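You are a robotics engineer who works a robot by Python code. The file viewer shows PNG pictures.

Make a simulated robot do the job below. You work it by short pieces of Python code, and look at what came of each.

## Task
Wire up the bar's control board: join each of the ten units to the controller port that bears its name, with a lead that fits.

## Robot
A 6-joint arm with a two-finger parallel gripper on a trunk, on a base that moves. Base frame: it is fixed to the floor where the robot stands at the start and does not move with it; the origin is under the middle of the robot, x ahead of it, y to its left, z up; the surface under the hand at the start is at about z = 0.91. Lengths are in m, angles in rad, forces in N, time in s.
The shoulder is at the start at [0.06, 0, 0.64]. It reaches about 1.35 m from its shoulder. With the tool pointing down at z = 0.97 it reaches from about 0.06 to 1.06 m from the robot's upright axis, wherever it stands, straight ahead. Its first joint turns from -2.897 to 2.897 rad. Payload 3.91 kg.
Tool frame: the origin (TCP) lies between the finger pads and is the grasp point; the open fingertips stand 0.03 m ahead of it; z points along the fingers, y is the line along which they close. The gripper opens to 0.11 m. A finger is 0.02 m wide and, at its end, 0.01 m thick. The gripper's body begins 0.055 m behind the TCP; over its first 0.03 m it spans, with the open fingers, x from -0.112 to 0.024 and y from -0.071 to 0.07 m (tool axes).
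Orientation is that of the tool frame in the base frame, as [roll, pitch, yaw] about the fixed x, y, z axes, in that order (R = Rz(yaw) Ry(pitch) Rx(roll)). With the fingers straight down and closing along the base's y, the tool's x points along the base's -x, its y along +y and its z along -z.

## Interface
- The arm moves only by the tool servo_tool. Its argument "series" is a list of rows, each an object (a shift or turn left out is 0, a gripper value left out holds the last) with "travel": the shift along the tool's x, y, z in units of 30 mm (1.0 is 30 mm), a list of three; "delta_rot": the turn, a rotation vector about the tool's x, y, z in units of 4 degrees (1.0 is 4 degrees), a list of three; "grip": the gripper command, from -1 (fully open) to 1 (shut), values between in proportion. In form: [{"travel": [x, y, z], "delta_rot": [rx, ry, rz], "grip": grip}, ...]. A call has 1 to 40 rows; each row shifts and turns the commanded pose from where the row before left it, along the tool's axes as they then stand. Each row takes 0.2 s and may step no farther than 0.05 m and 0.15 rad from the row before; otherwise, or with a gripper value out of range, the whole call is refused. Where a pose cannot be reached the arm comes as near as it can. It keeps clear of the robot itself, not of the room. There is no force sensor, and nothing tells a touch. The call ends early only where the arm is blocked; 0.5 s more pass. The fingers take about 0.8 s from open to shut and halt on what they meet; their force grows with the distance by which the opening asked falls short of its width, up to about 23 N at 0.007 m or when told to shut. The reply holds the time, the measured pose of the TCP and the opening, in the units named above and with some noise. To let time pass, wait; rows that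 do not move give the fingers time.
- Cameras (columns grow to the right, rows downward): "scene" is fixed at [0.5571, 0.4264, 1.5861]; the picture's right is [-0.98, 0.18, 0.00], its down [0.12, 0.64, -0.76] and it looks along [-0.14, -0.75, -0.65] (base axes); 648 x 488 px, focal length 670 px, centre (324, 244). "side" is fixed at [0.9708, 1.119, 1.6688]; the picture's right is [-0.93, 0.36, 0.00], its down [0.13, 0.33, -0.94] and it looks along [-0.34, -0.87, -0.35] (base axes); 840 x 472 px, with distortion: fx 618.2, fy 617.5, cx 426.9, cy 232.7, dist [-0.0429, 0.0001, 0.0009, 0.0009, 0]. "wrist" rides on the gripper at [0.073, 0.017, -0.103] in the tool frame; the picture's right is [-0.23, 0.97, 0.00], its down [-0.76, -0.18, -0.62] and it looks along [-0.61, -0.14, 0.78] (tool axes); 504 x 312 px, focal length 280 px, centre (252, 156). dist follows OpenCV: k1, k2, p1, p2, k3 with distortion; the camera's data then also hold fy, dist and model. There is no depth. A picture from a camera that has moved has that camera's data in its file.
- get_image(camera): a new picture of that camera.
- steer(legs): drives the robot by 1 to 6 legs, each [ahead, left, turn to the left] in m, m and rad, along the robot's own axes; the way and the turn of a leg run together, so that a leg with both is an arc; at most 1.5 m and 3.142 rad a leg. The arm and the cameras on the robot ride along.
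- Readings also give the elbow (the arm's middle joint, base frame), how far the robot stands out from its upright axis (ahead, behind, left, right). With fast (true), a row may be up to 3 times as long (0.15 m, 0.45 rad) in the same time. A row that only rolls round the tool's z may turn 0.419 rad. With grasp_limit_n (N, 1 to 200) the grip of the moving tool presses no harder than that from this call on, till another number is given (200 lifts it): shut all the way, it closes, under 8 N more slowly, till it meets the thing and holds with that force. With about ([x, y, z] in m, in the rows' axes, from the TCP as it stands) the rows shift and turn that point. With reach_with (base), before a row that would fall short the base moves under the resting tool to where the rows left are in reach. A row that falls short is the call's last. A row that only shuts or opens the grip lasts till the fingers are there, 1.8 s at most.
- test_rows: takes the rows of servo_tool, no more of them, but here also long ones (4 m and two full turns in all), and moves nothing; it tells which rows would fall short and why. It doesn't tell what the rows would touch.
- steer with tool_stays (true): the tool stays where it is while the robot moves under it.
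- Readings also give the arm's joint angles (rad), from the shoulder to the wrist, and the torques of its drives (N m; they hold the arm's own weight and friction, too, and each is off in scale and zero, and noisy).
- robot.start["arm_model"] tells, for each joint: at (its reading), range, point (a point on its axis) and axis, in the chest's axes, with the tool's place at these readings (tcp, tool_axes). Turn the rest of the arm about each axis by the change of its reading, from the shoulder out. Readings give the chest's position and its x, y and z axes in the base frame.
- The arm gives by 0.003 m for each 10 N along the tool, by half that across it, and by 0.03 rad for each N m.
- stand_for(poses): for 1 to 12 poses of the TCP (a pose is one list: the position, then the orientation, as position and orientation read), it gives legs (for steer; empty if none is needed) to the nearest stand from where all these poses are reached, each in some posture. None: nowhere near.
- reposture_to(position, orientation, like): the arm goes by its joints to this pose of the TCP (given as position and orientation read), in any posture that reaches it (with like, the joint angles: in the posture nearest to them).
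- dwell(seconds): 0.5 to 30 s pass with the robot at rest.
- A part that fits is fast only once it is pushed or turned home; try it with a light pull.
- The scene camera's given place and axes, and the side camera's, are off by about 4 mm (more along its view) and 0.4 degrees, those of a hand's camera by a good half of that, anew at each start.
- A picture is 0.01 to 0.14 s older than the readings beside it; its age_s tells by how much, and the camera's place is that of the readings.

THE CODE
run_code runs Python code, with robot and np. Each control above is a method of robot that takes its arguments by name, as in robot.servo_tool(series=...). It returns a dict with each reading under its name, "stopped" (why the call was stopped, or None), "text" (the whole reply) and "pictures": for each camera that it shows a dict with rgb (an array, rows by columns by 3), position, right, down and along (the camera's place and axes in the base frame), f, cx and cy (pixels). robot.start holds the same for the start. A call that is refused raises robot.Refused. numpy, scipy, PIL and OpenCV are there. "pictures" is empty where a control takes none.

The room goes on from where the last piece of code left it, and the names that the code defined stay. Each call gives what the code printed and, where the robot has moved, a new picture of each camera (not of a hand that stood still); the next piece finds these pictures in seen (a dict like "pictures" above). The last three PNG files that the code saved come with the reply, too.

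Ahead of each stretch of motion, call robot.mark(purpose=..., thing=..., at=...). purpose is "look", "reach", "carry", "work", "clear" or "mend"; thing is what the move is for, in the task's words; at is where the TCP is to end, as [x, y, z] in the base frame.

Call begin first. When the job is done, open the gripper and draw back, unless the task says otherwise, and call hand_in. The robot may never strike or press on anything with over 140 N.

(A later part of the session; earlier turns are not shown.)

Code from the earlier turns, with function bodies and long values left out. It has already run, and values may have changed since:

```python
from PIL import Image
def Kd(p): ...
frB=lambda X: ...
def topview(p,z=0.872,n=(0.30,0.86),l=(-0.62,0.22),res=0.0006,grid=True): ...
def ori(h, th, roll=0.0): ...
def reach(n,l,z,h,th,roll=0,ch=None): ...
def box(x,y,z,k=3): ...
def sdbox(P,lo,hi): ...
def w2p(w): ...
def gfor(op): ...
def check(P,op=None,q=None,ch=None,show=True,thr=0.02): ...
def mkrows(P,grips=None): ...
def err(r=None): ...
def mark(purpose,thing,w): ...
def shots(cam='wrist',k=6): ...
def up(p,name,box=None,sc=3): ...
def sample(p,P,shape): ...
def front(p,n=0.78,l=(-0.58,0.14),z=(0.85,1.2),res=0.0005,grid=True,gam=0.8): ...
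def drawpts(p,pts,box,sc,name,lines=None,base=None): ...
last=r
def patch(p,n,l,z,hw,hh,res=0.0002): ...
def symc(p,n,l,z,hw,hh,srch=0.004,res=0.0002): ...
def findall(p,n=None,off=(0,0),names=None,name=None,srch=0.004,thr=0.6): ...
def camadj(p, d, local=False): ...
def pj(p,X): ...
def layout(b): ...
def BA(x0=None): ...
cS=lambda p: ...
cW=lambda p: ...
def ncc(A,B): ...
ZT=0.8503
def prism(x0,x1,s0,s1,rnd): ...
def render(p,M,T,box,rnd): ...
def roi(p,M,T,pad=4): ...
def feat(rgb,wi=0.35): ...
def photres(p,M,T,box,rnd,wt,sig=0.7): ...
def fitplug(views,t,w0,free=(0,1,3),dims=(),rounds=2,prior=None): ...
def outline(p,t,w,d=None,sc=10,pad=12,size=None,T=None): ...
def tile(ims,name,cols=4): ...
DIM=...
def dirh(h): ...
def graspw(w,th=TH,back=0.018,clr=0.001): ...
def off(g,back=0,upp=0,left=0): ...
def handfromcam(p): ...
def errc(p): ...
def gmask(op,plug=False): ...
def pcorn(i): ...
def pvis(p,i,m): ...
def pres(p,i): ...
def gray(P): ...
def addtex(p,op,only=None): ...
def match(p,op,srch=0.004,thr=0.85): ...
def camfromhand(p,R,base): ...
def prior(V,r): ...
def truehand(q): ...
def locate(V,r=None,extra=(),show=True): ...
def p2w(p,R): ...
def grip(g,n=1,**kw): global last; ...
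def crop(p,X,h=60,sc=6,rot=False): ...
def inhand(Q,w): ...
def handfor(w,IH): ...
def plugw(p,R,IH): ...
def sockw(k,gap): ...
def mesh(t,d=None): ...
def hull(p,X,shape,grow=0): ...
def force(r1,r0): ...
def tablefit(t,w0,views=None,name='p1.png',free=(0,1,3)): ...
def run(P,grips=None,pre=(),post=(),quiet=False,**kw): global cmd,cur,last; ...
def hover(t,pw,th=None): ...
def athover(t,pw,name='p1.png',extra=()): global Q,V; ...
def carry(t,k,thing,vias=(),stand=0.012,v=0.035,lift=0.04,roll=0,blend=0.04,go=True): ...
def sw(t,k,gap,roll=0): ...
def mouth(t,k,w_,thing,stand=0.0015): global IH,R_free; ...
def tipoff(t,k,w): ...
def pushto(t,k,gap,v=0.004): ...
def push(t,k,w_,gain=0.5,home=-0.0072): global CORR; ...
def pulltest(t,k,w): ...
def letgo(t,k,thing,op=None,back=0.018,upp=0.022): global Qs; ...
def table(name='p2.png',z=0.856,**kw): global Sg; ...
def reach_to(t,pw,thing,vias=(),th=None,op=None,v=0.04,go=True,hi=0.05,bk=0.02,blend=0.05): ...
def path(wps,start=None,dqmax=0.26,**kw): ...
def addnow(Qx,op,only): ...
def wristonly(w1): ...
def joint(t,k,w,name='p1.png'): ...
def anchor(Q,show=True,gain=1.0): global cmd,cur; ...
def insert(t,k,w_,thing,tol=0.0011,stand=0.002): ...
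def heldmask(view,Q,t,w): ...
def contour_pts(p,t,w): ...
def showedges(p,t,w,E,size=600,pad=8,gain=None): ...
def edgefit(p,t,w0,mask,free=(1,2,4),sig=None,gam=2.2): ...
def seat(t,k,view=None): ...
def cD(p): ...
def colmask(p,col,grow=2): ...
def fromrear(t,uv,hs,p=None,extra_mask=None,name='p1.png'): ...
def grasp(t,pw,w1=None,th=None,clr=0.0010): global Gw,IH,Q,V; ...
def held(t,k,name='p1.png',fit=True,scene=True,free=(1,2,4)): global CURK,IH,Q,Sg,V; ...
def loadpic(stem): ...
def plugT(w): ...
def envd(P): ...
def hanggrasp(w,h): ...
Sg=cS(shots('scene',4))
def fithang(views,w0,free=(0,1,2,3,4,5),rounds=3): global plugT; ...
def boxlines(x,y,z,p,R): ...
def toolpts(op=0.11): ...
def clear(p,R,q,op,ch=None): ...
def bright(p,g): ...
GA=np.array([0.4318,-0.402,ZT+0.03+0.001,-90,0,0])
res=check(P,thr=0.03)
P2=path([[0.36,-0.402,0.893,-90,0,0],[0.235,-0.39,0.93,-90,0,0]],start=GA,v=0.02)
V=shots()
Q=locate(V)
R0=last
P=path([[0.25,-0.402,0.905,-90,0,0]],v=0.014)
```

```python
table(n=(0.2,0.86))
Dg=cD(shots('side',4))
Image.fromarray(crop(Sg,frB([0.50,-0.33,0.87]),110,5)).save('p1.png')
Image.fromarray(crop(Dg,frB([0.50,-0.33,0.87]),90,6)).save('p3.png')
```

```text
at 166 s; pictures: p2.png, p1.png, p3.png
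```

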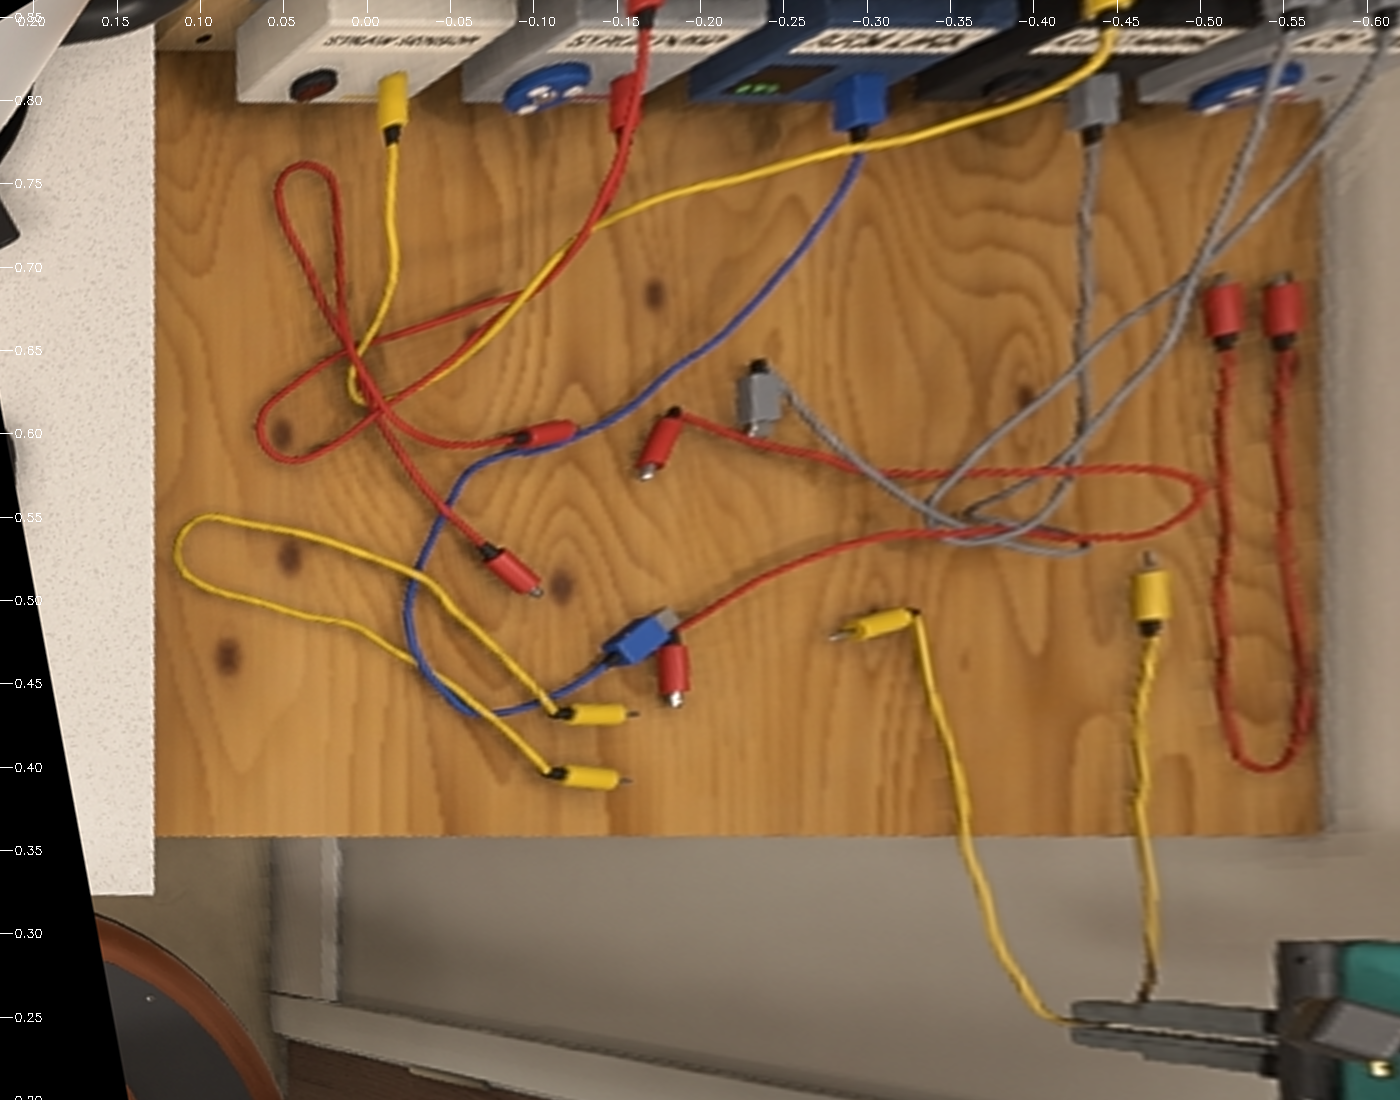

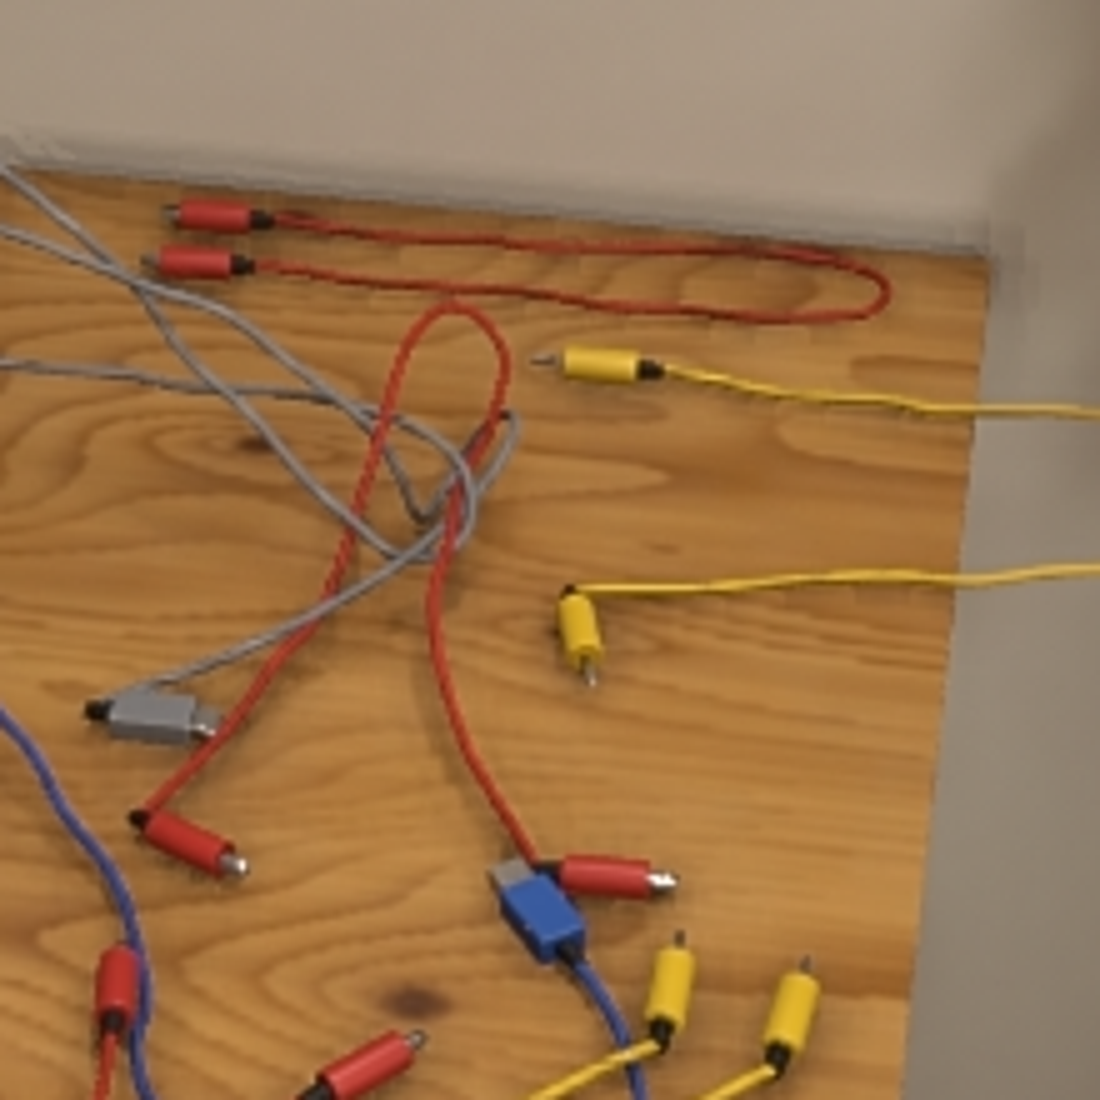

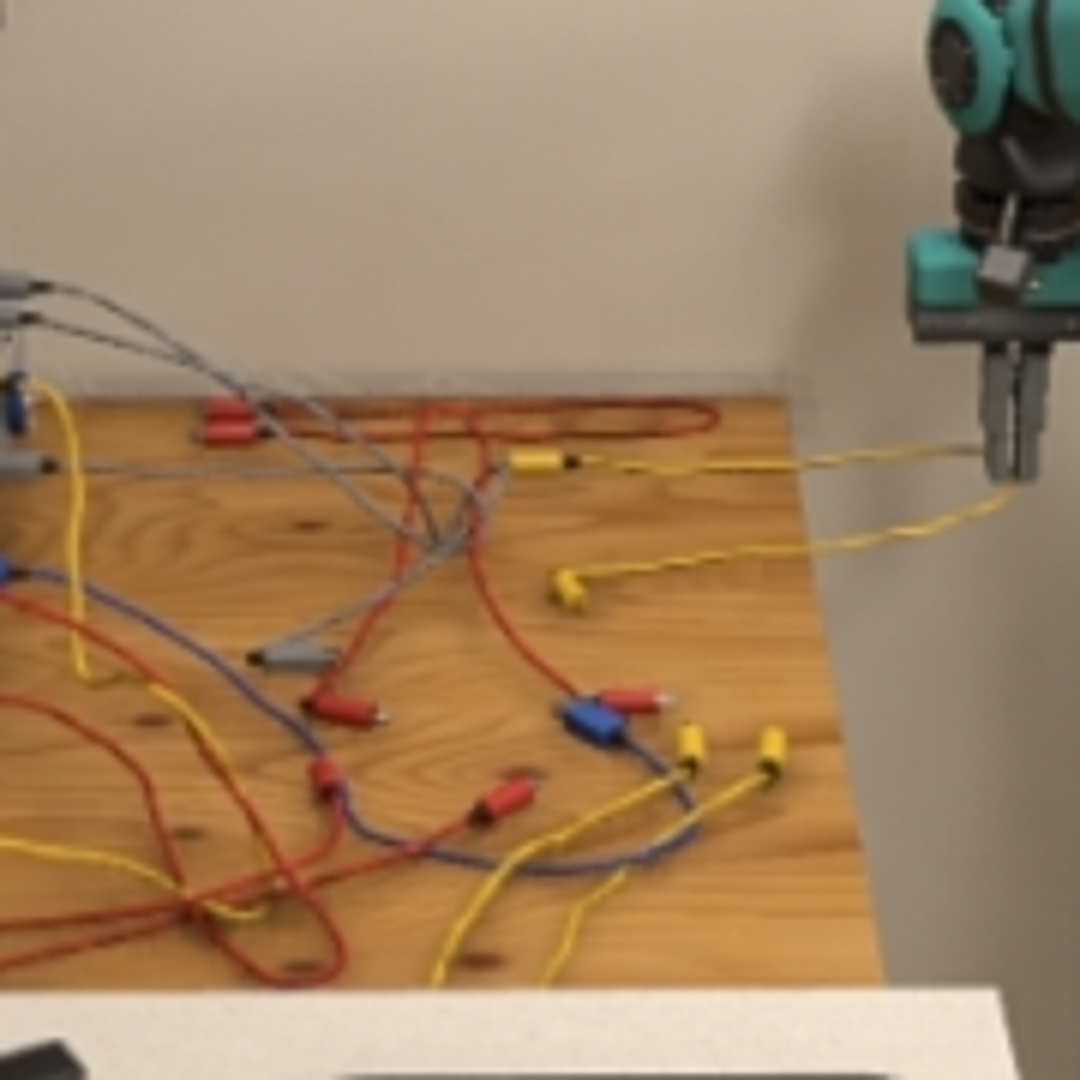

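```python
mark('carry','yellow lead for DRIP SENSOR',[0.262,-0.402,0.860])
P=path([[0.262,-0.402,0.860,-90,0,0]],v=0.02);check(P);run(P)
mark('clear','yellow lead for DRIP SENSOR',[0.30,-0.41,0.95])
P=path([[0.262,-0.402,0.90,-90,0,0],[0.30,-0.41,0.95,-75,10,0]],v=0.03,blend=0.02);check(P);run(P,pre=[{'grip':gfor(DIM['y']['W']+0.012)}])
table(n=(0.2,0.86))
Image.fromarray(crop(Sg,frB([0.42,-0.40,0.87]),110,5)).save('p1.png')
```

```text
rows 5 jmargin 0.44 dq 0.03 q [ 1.48 -0.17  0.    2.13 -0.    1.18  0.46] {}
t 167.5 cur [  0.262  -0.402   0.86  -90.      0.      0.   ] err mm [-0.1 -1.1  2.2] deg [0.23 0.44 0.41] op 0.0035
rows 7 jmargin 0.45 dq 0.05 q [ 1.4  -0.22  0.    2.01 -0.05  1.18  0.29] {}
t 169.9 cur [  0.3   -0.41   0.95 -75.    10.     0.  ] err mm [ 0.1 -0.6  1.8] deg [ 0.02  0.04 -0.1 ] op 0.0242
at 170 s; pictures: scene, wrist, side, p2.png, p1.png
```

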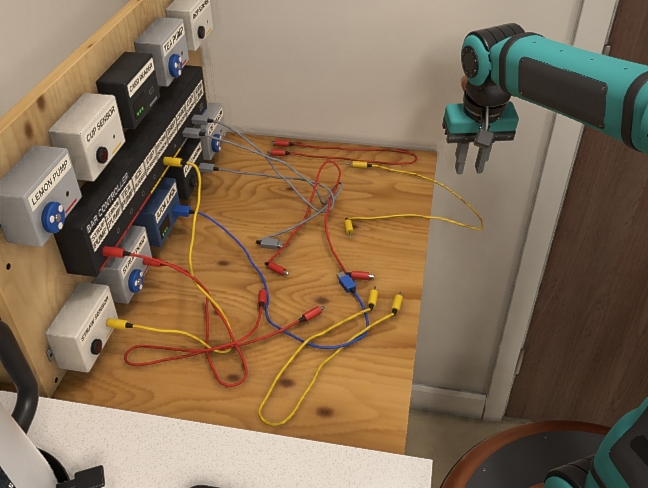

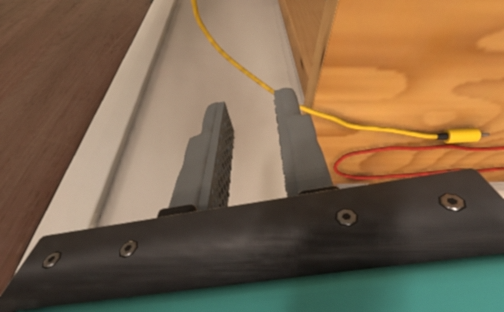

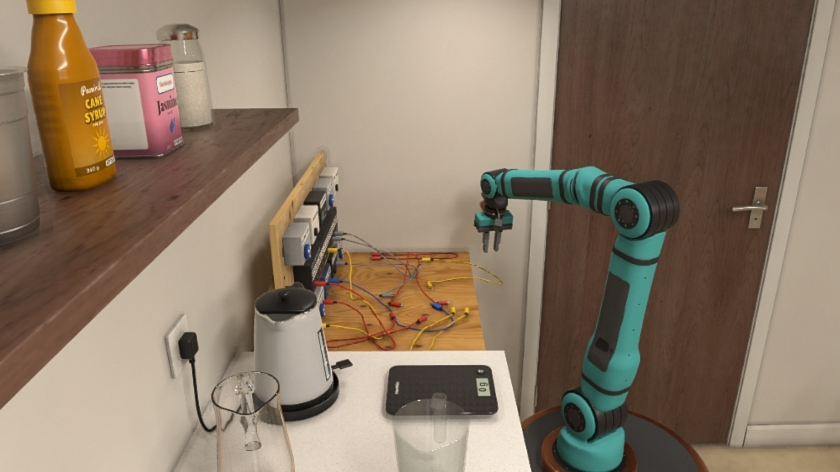

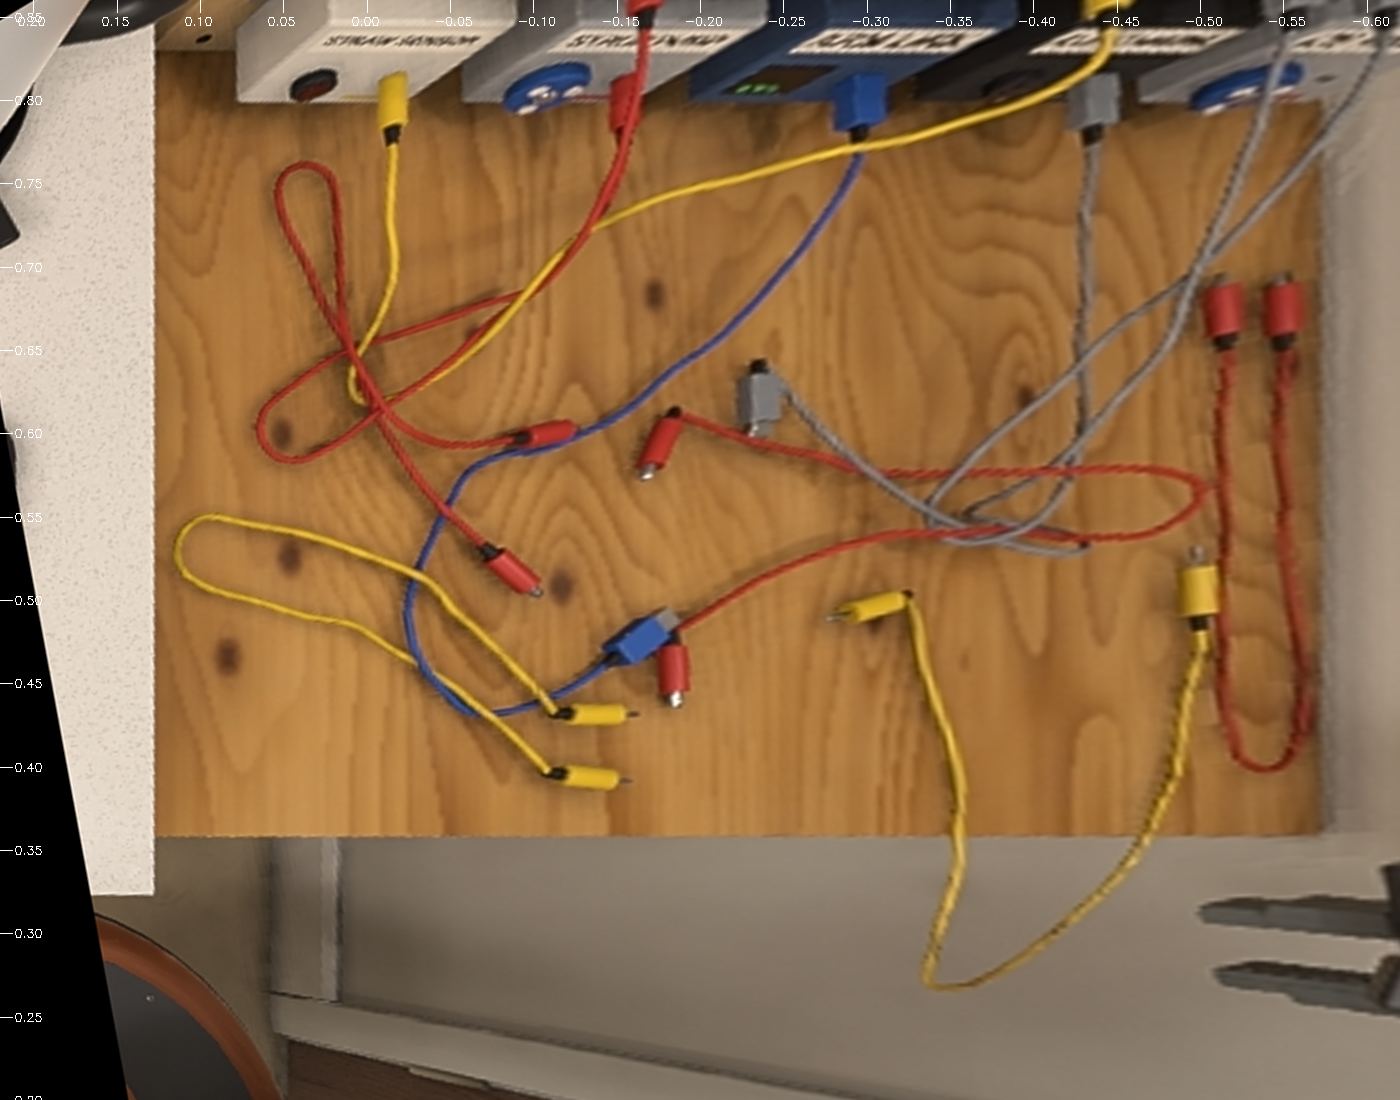

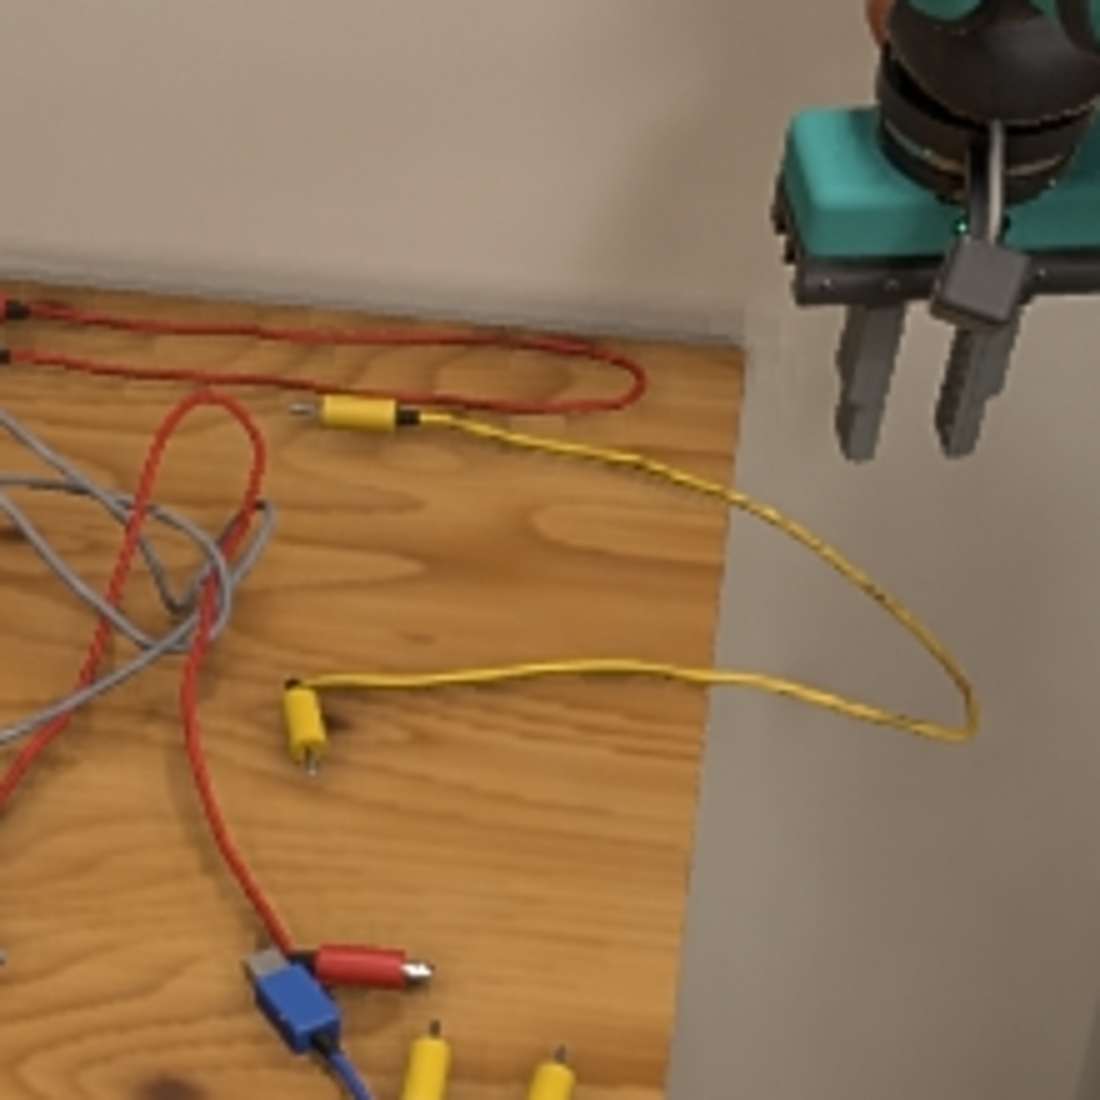

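```python
Dg=cD(shots('side',4));V=shots();Q=locate(V)
pw=tablefit('y',[0.521,-0.497,2],[Sg,Dg])
Image.fromarray(topview(Sg,0.8525,n=(0.39,0.55),l=(-0.56,-0.44),res=0.0002)).save('p2.png')
Image.fromarray(topview(Q,0.8525,n=(0.39,0.55),l=(-0.56,-0.44),res=0.0002)).save('p3.png')
print(DIM, graspw(pw))
```

```text
locate: no features
plug y [ 0.5192 -0.4974  0.8563  3.6114  0.      0.    ] cost 4.39
{'g': {'L': 0.028, 'W': 0.016, 'H': 0.009, 'tl': 0.008, 'tw': 0.011, 'th': 0.0035, 'r0': 0.0069, 'r1': 0.0046, 'rl': 0.009, 'cd': 0.0039}, 'b': {'L': 0.028, 'W': 0.016, 'H': 0.012, 'tl': 0.011, 'tw': 0.0115, 'th': 0.0078, 'r0': 0.0069, 'r1': 0.0046, 'rl': 0.009, 'cd': 0.0039}, 'y': {'L': 0.028, 'W': 0.012, 'H': 0.012, 'tl': 0.012, 'tw': 0.0035, 'th': 0.0035, 'r0': 0.007, 'r1': 0.0046, 'rl': 0.009, 'cd': 0.0039}, 'r': {'L': 0.028, 'W': 0.012, 'H': 0.012, 'tl': 0.009, 'tw': 0.0055, 'th': 0.0055, 'r0': 0.007, 'r1': 0.0046, 'rl': 0.009, 'cd': 0.0039}} [ 0.4833 -0.4997  0.8773  3.6114 53.      0.    ]
at 171 s; pictures: p1.png, p2.png, p3.png
```

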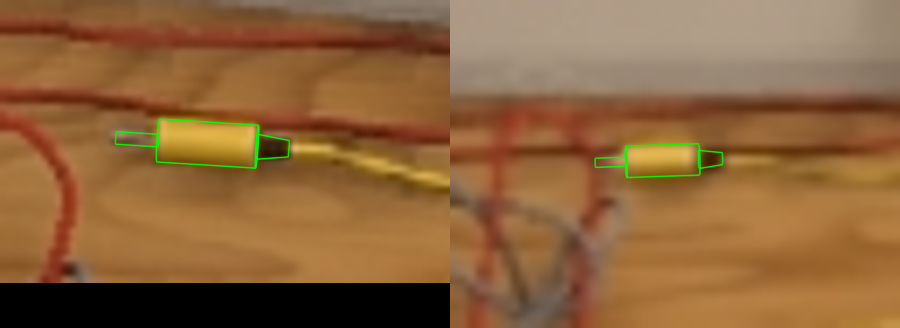

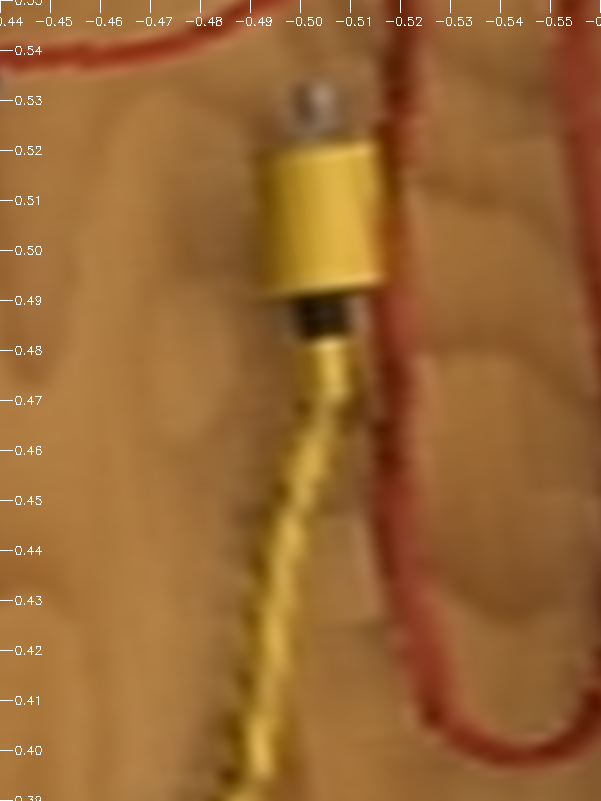

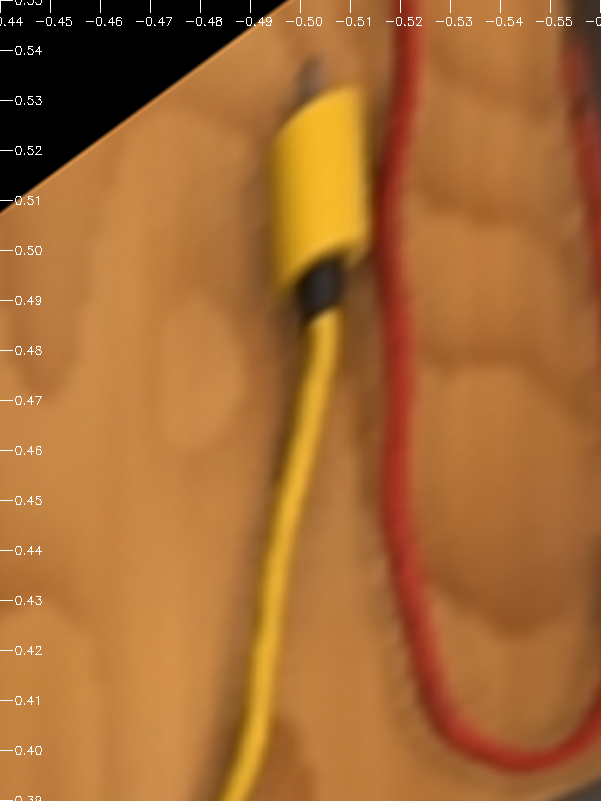

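```python
reach_to('y',pw,'yellow plug for the DRIP SENSOR port',op=0.018,hi=0.04,bk=0.03)
w1=athover('y',pw)
Image.fromarray(V['rgb'][::-1,::-1]).resize((1260,780),Image.BICUBIC).save('p3.png')
print(len(Q['obs']))
```

```text
rows 16 jmargin 0.52 dq 0.21 q [ 1.49  0.06  0.    1.99  1.09  0.99 -1.78] {}
t 174.9 cur [ 0.4751 -0.5002  0.8952  3.6114 53.5     0.    ] err mm [ 0.1 -1.   0.7] deg [-0.03  0.21 -0.01] op 0.0185
locate: 13 feats, med 0.14 px, shift from readings [-0.2  0.4  0.3] [-0.03  0.03  0.02]
wrist fit: along 2.3 left -2.0 mm, heading -0.2 (-3.8) cost 3.32 | hand-cmd [ 0.3 -0.7  0.9]
13
at 175 s; pictures: scene, wrist, side, p1.png, p3.png
```

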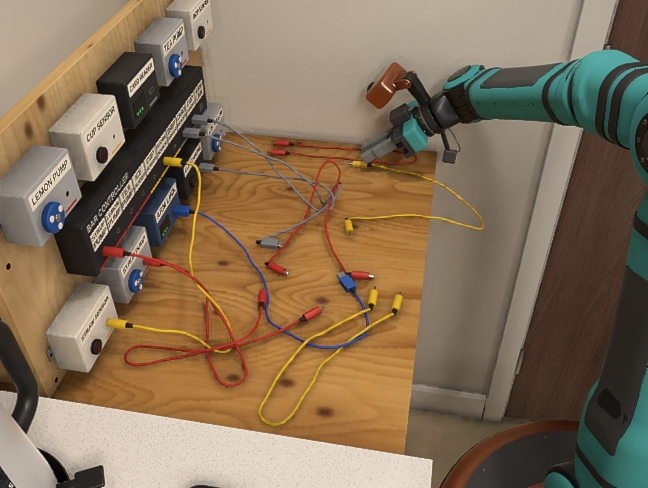

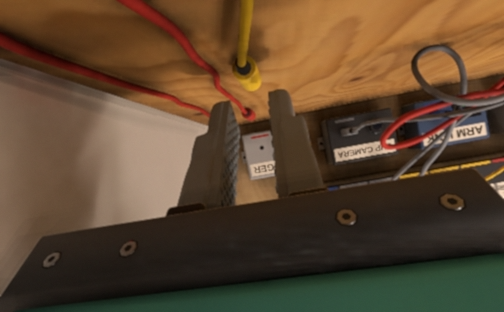

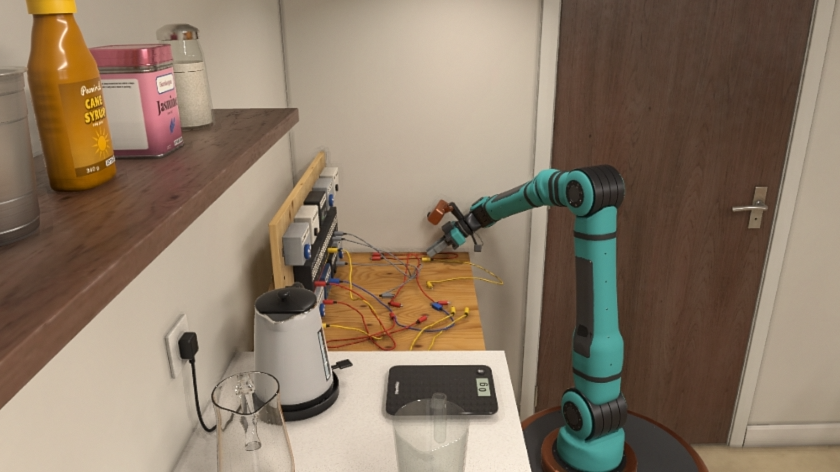

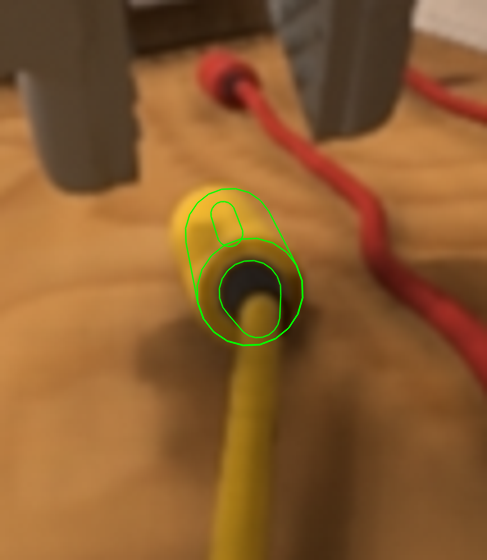

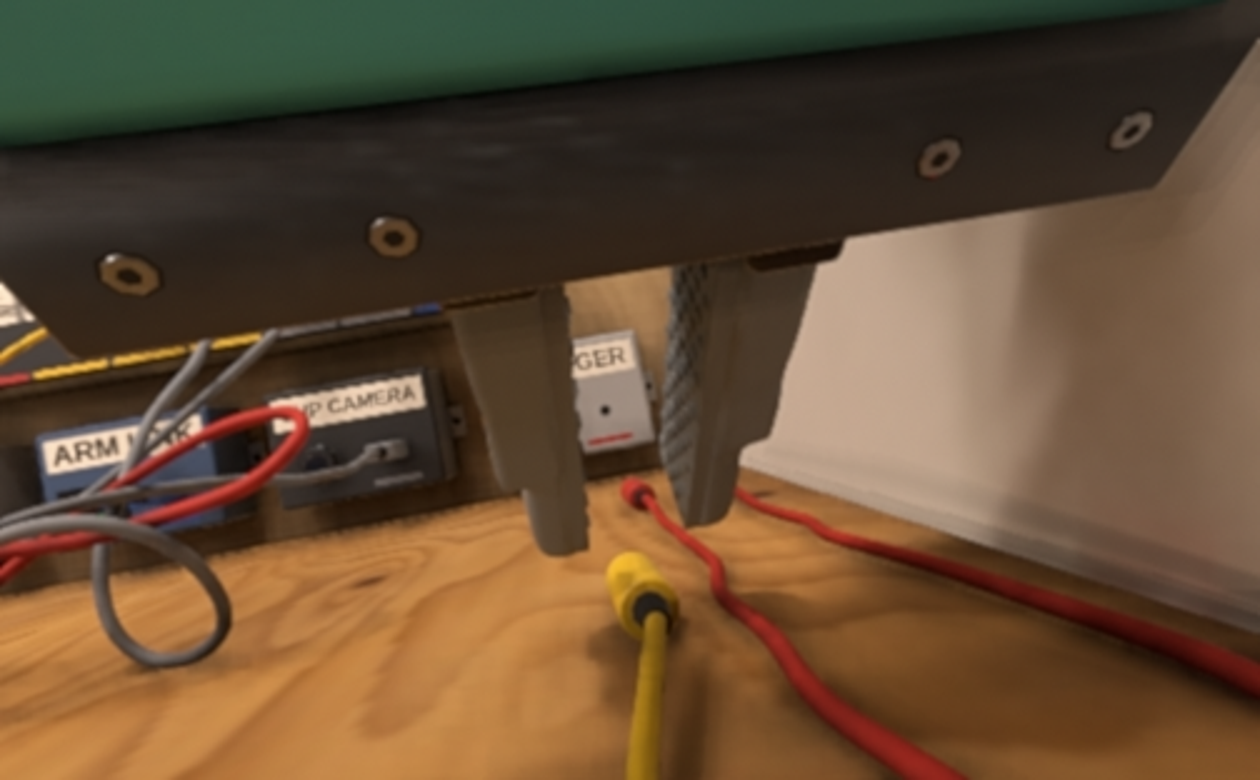

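```python
grasp('y',pw)
Image.fromarray(crop(Q,frB(Gw[:3]),50,8,True)).save('p2.png')
P=carry('y','c6','yellow plug for the DRIP SENSOR port',vias=[[0.50,-0.44,0.99,2,53,0],[0.62,-0.30,1.035,0,53,0]],lift=0.05,go=False)
print(P[::2].round(3))
```

```text
rows 4 jmargin 0.56 dq 0.01 q [ 1.47  0.08  0.    2.01  1.11  0.97 -1.8 ] {}
t 176.6 cur [ 0.4831 -0.4997  0.8772  3.6114 53.5     0.    ] err mm [-0.1 -1.6  0.3] deg [-0.03 -0.3  -0.05] op 0.0116
locate: 6 feats, med 0.06 px, shift from readings [-0.2 -0.   0.3] [-0.06  0.03 -0.  ]
in hand [-0.0057  0.0006  0.0408] opening 0.0116
rows 15 jmargin 0.57 dq 0.08 q [ 0.91  0.01  0.    1.81  0.79  0.62 -1.04] {}
[[ 0.483 -0.5    0.889  3.611 53.5    0.   ]
 [ 0.487 -0.484  0.942  3.191 53.37   0.   ]
 [ 0.505 -0.438  0.986  2.044 53.05   0.   ]
 [ 0.545 -0.388  1.007  1.254 53.     0.   ]
 [ 0.587 -0.338  1.023  0.547 53.     0.   ]
 [ 0.64  -0.299  1.029  0.028 53.055  0.   ]
 [ 0.7   -0.291  1.017  0.    53.188  0.   ]
 [ 0.728 -0.291  1.016  0.    53.2    0.   ]]
at 177 s; pictures: scene, wrist, side, p2.png
```

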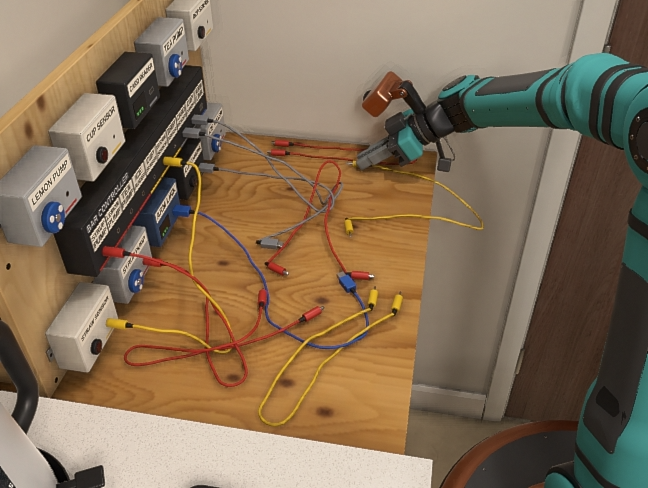

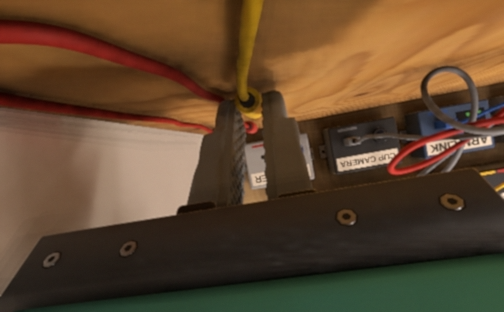

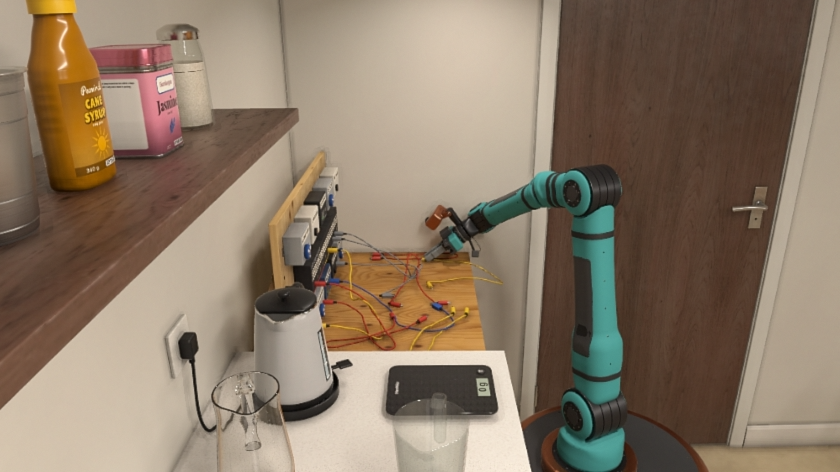

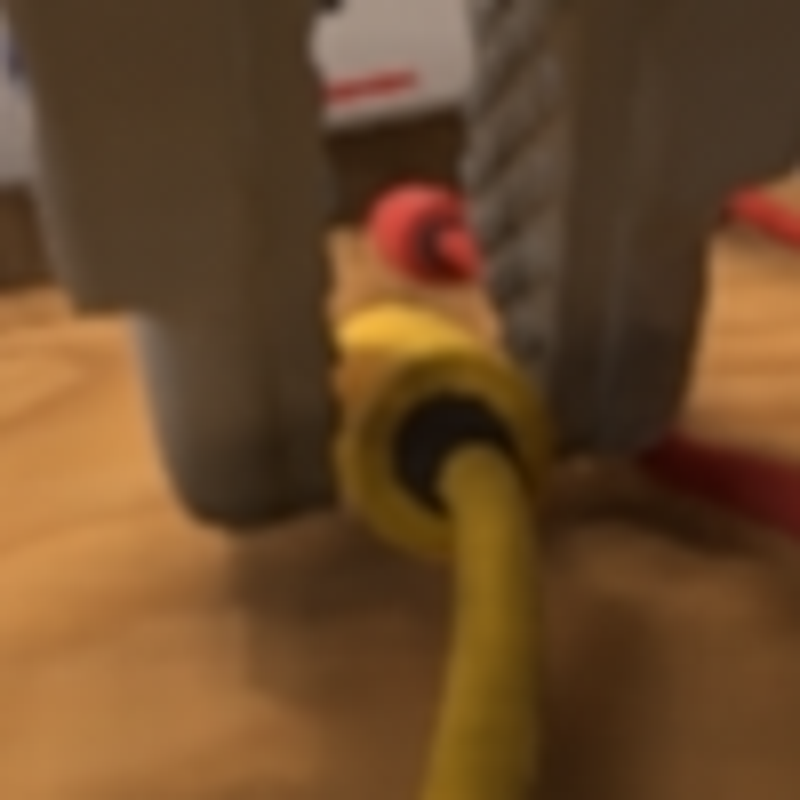

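```python
carry('y','c6','yellow plug for the DRIP SENSOR port',vias=[[0.52,-0.46,0.99,2,53,0],[0.63,-0.31,1.035,0,53,0]],lift=0.05)
w_=held('y','c6')
table(n=(0.2,0.86))
Image.fromarray(V['rgb'][::-1,::-1]).resize((1260,780),Image.BICUBIC).save('p3.png')
```

```text
rows 15 jmargin 0.57 dq 0.08 q [ 0.91  0.01  0.    1.81  0.79  0.62 -1.04] {}
t 180.1 cur [ 0.7278 -0.2909  1.0159  0.     53.2     0.    ] err mm [-0.4  0.2  0. ] deg [ 0.16 -0.09 -0.05] op 0.0119
locate: 14 feats, med 0.38 px, shift from readings [-0.2  0.6 -0.4] [-0.04 -0.19 -0.01]
shading fit [ 0.   -0.31 -1.06  0.   -0.45  0.  ] cost 2.23
edge fit    [ 0.    0.01 -0.77  0.    1.13  0.  ] {'front': 8, 'rear': 5, 'rel': 16} 0.26
edge fit    [ 0.    0.02 -0.99  0.   -0.    0.  ] {'front': 9, 'rear': 5, 'rel': 15} 0.46
gap of body 23.9 mm; tip off socket l,z [ 0.29 -1.06] yaw,pitch,roll [-0.28  0.11  0.14] | hand-cmd [0.  0.5 0. ]
at 180 s; pictures: scene, wrist, side, p1.png, p2.png, p3.png
```

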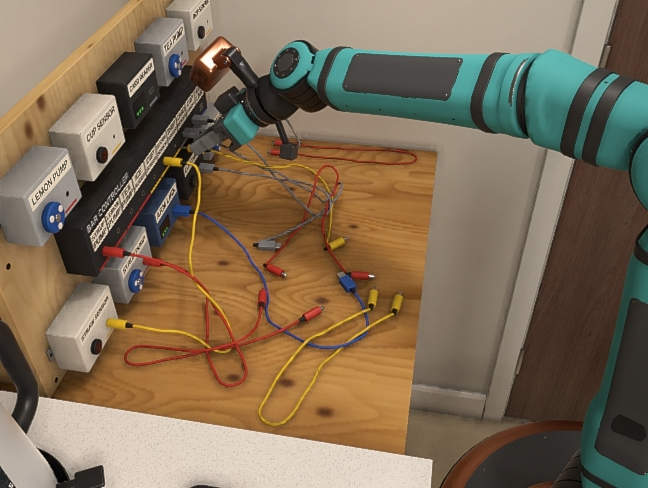

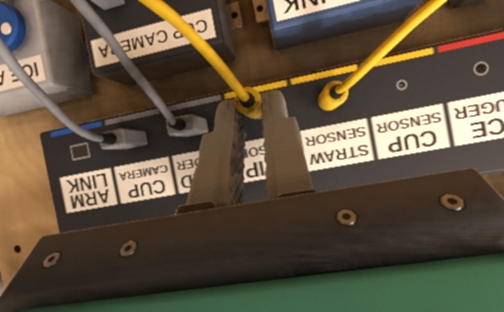

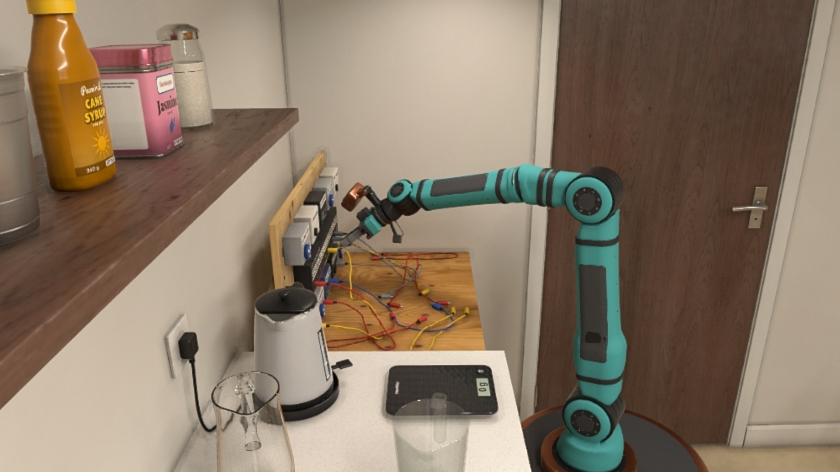

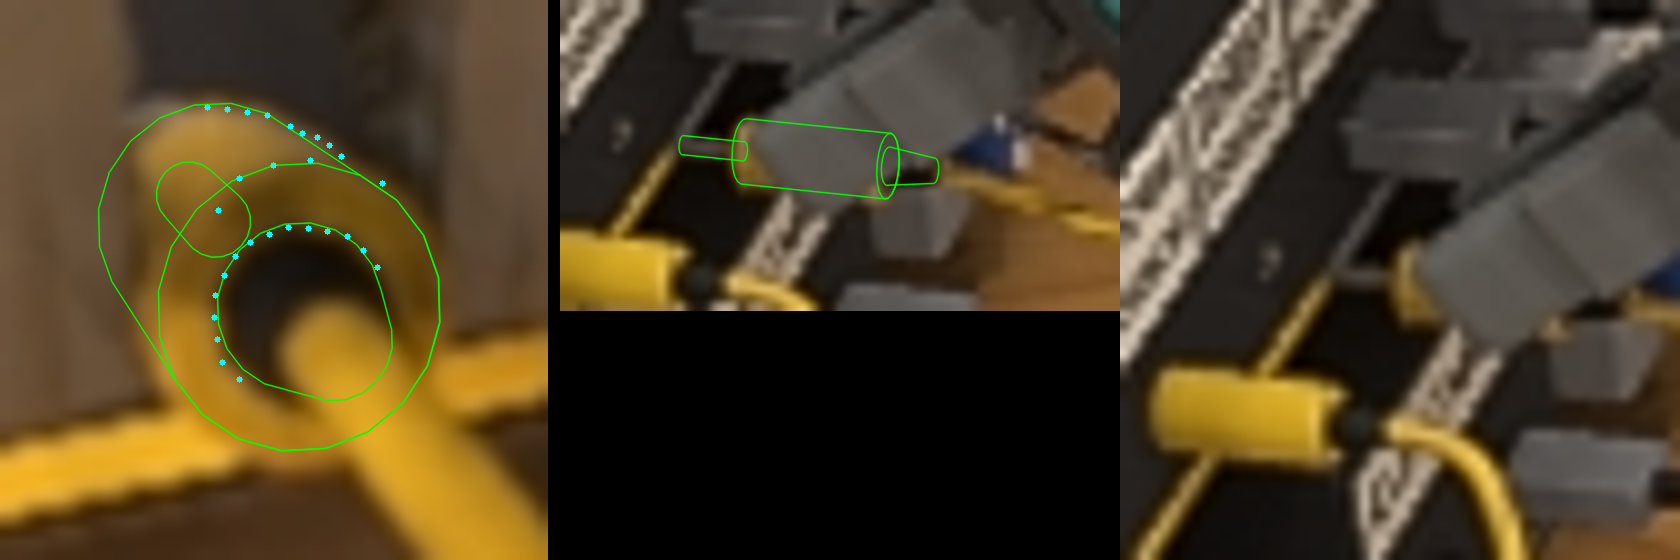

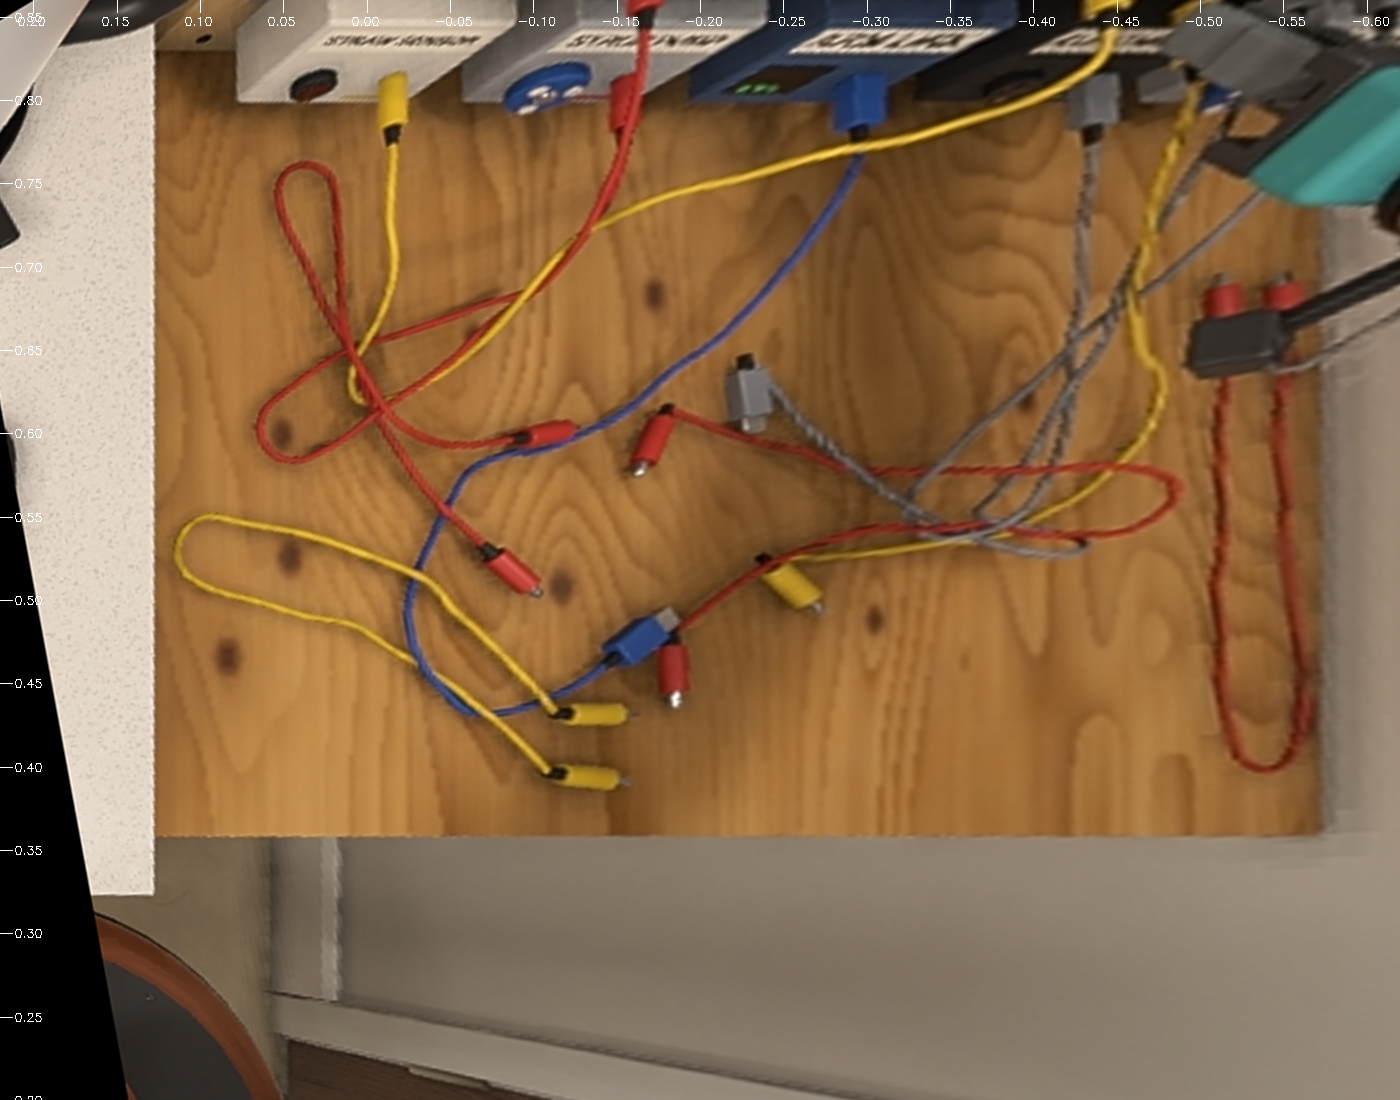

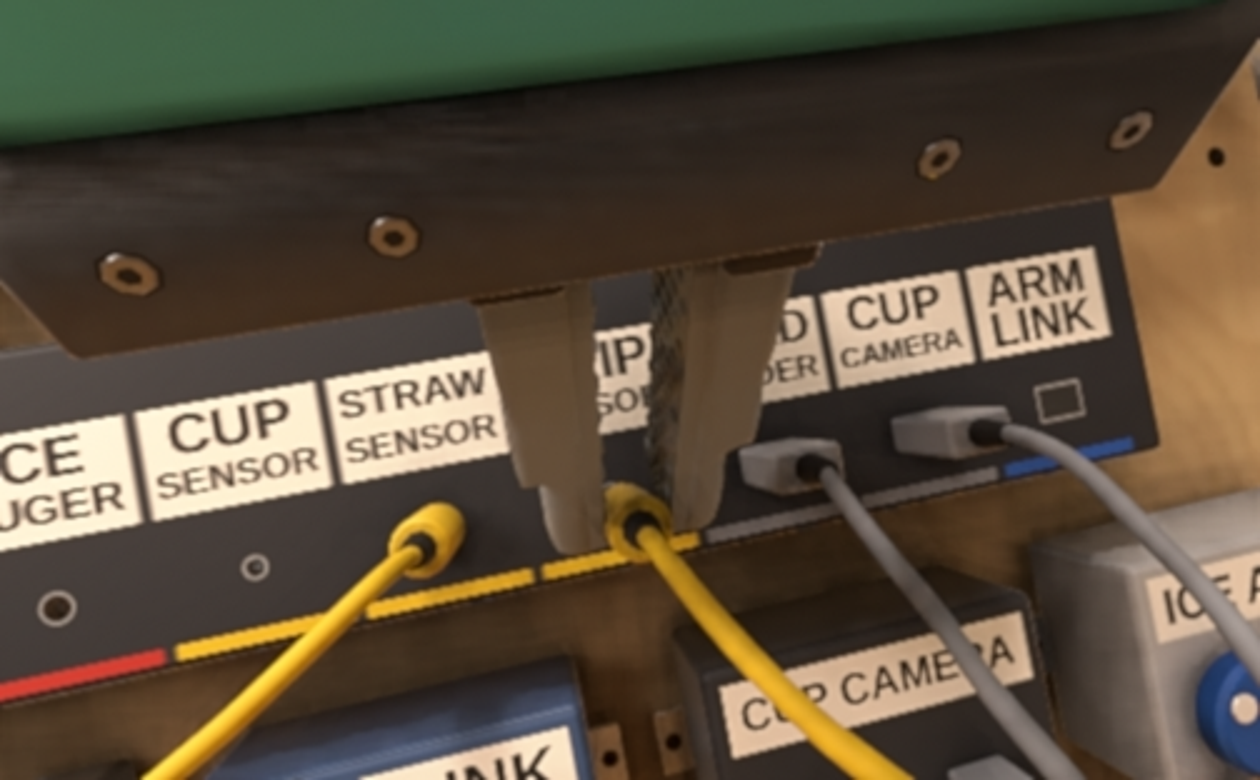

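```python
w_[2]-=0.00025;w_[4]-=0.3
w_=insert('y','c6',w_,'yellow plug into the DRIP SENSOR port')
```

```text
rows 4 jmargin 0.76 dq 0.01 q [ 0.91  0.03  0.    1.8   0.8   0.62 -1.04] {}
t 181.4 cur [ 0.7376 -0.2909  1.0171  0.0007 53.5043 -0.    ] err mm [ 0.4 -1.   1. ] deg [-0.3   0.22  0.37] op 0.0119
locate: 12 feats, med 0.36 px, shift from readings [-0.2  0.2 -1.2] [ 0.   -0.09 -0.01]
gap of body 13.9 mm; tip off socket l,z [-0.28 -0.42] yaw,pitch,roll [ 0.3  -0.21 -0.29] | hand-cmd [ 0.1 -0.4 -0.2]
  pushed to 0.0055000000000000005 force [ 2.7 -0.8 -0.4]
locate: 12 feats, med 0.37 px, shift from readings [-0.1 -0.1 -1.6] [-0.05  0.05 -0.  ]
gap of body 6.7 mm; tip off socket l,z [0.38 0.22] yaw,pitch,roll [ 0.42 -0.25 -0.24] | hand-cmd [-1.1 -0.   0.2]
  pushed to -0.0072 force [18.5 -2.   1.9]
locate: 12 feats, med 0.36 px, shift from readings [-0.7 -0.1 -0.6] [ 0.06 -0.01  0.01]
gap of body -0.7 mm; tip off socket l,z [ 0.34 -0.08] yaw,pitch,roll [ 0.47 -0.88  0.08] | hand-cmd [-6.2 -0.2  0.4]
at 184 s; pictures: scene, wrist, side, p1.png
```

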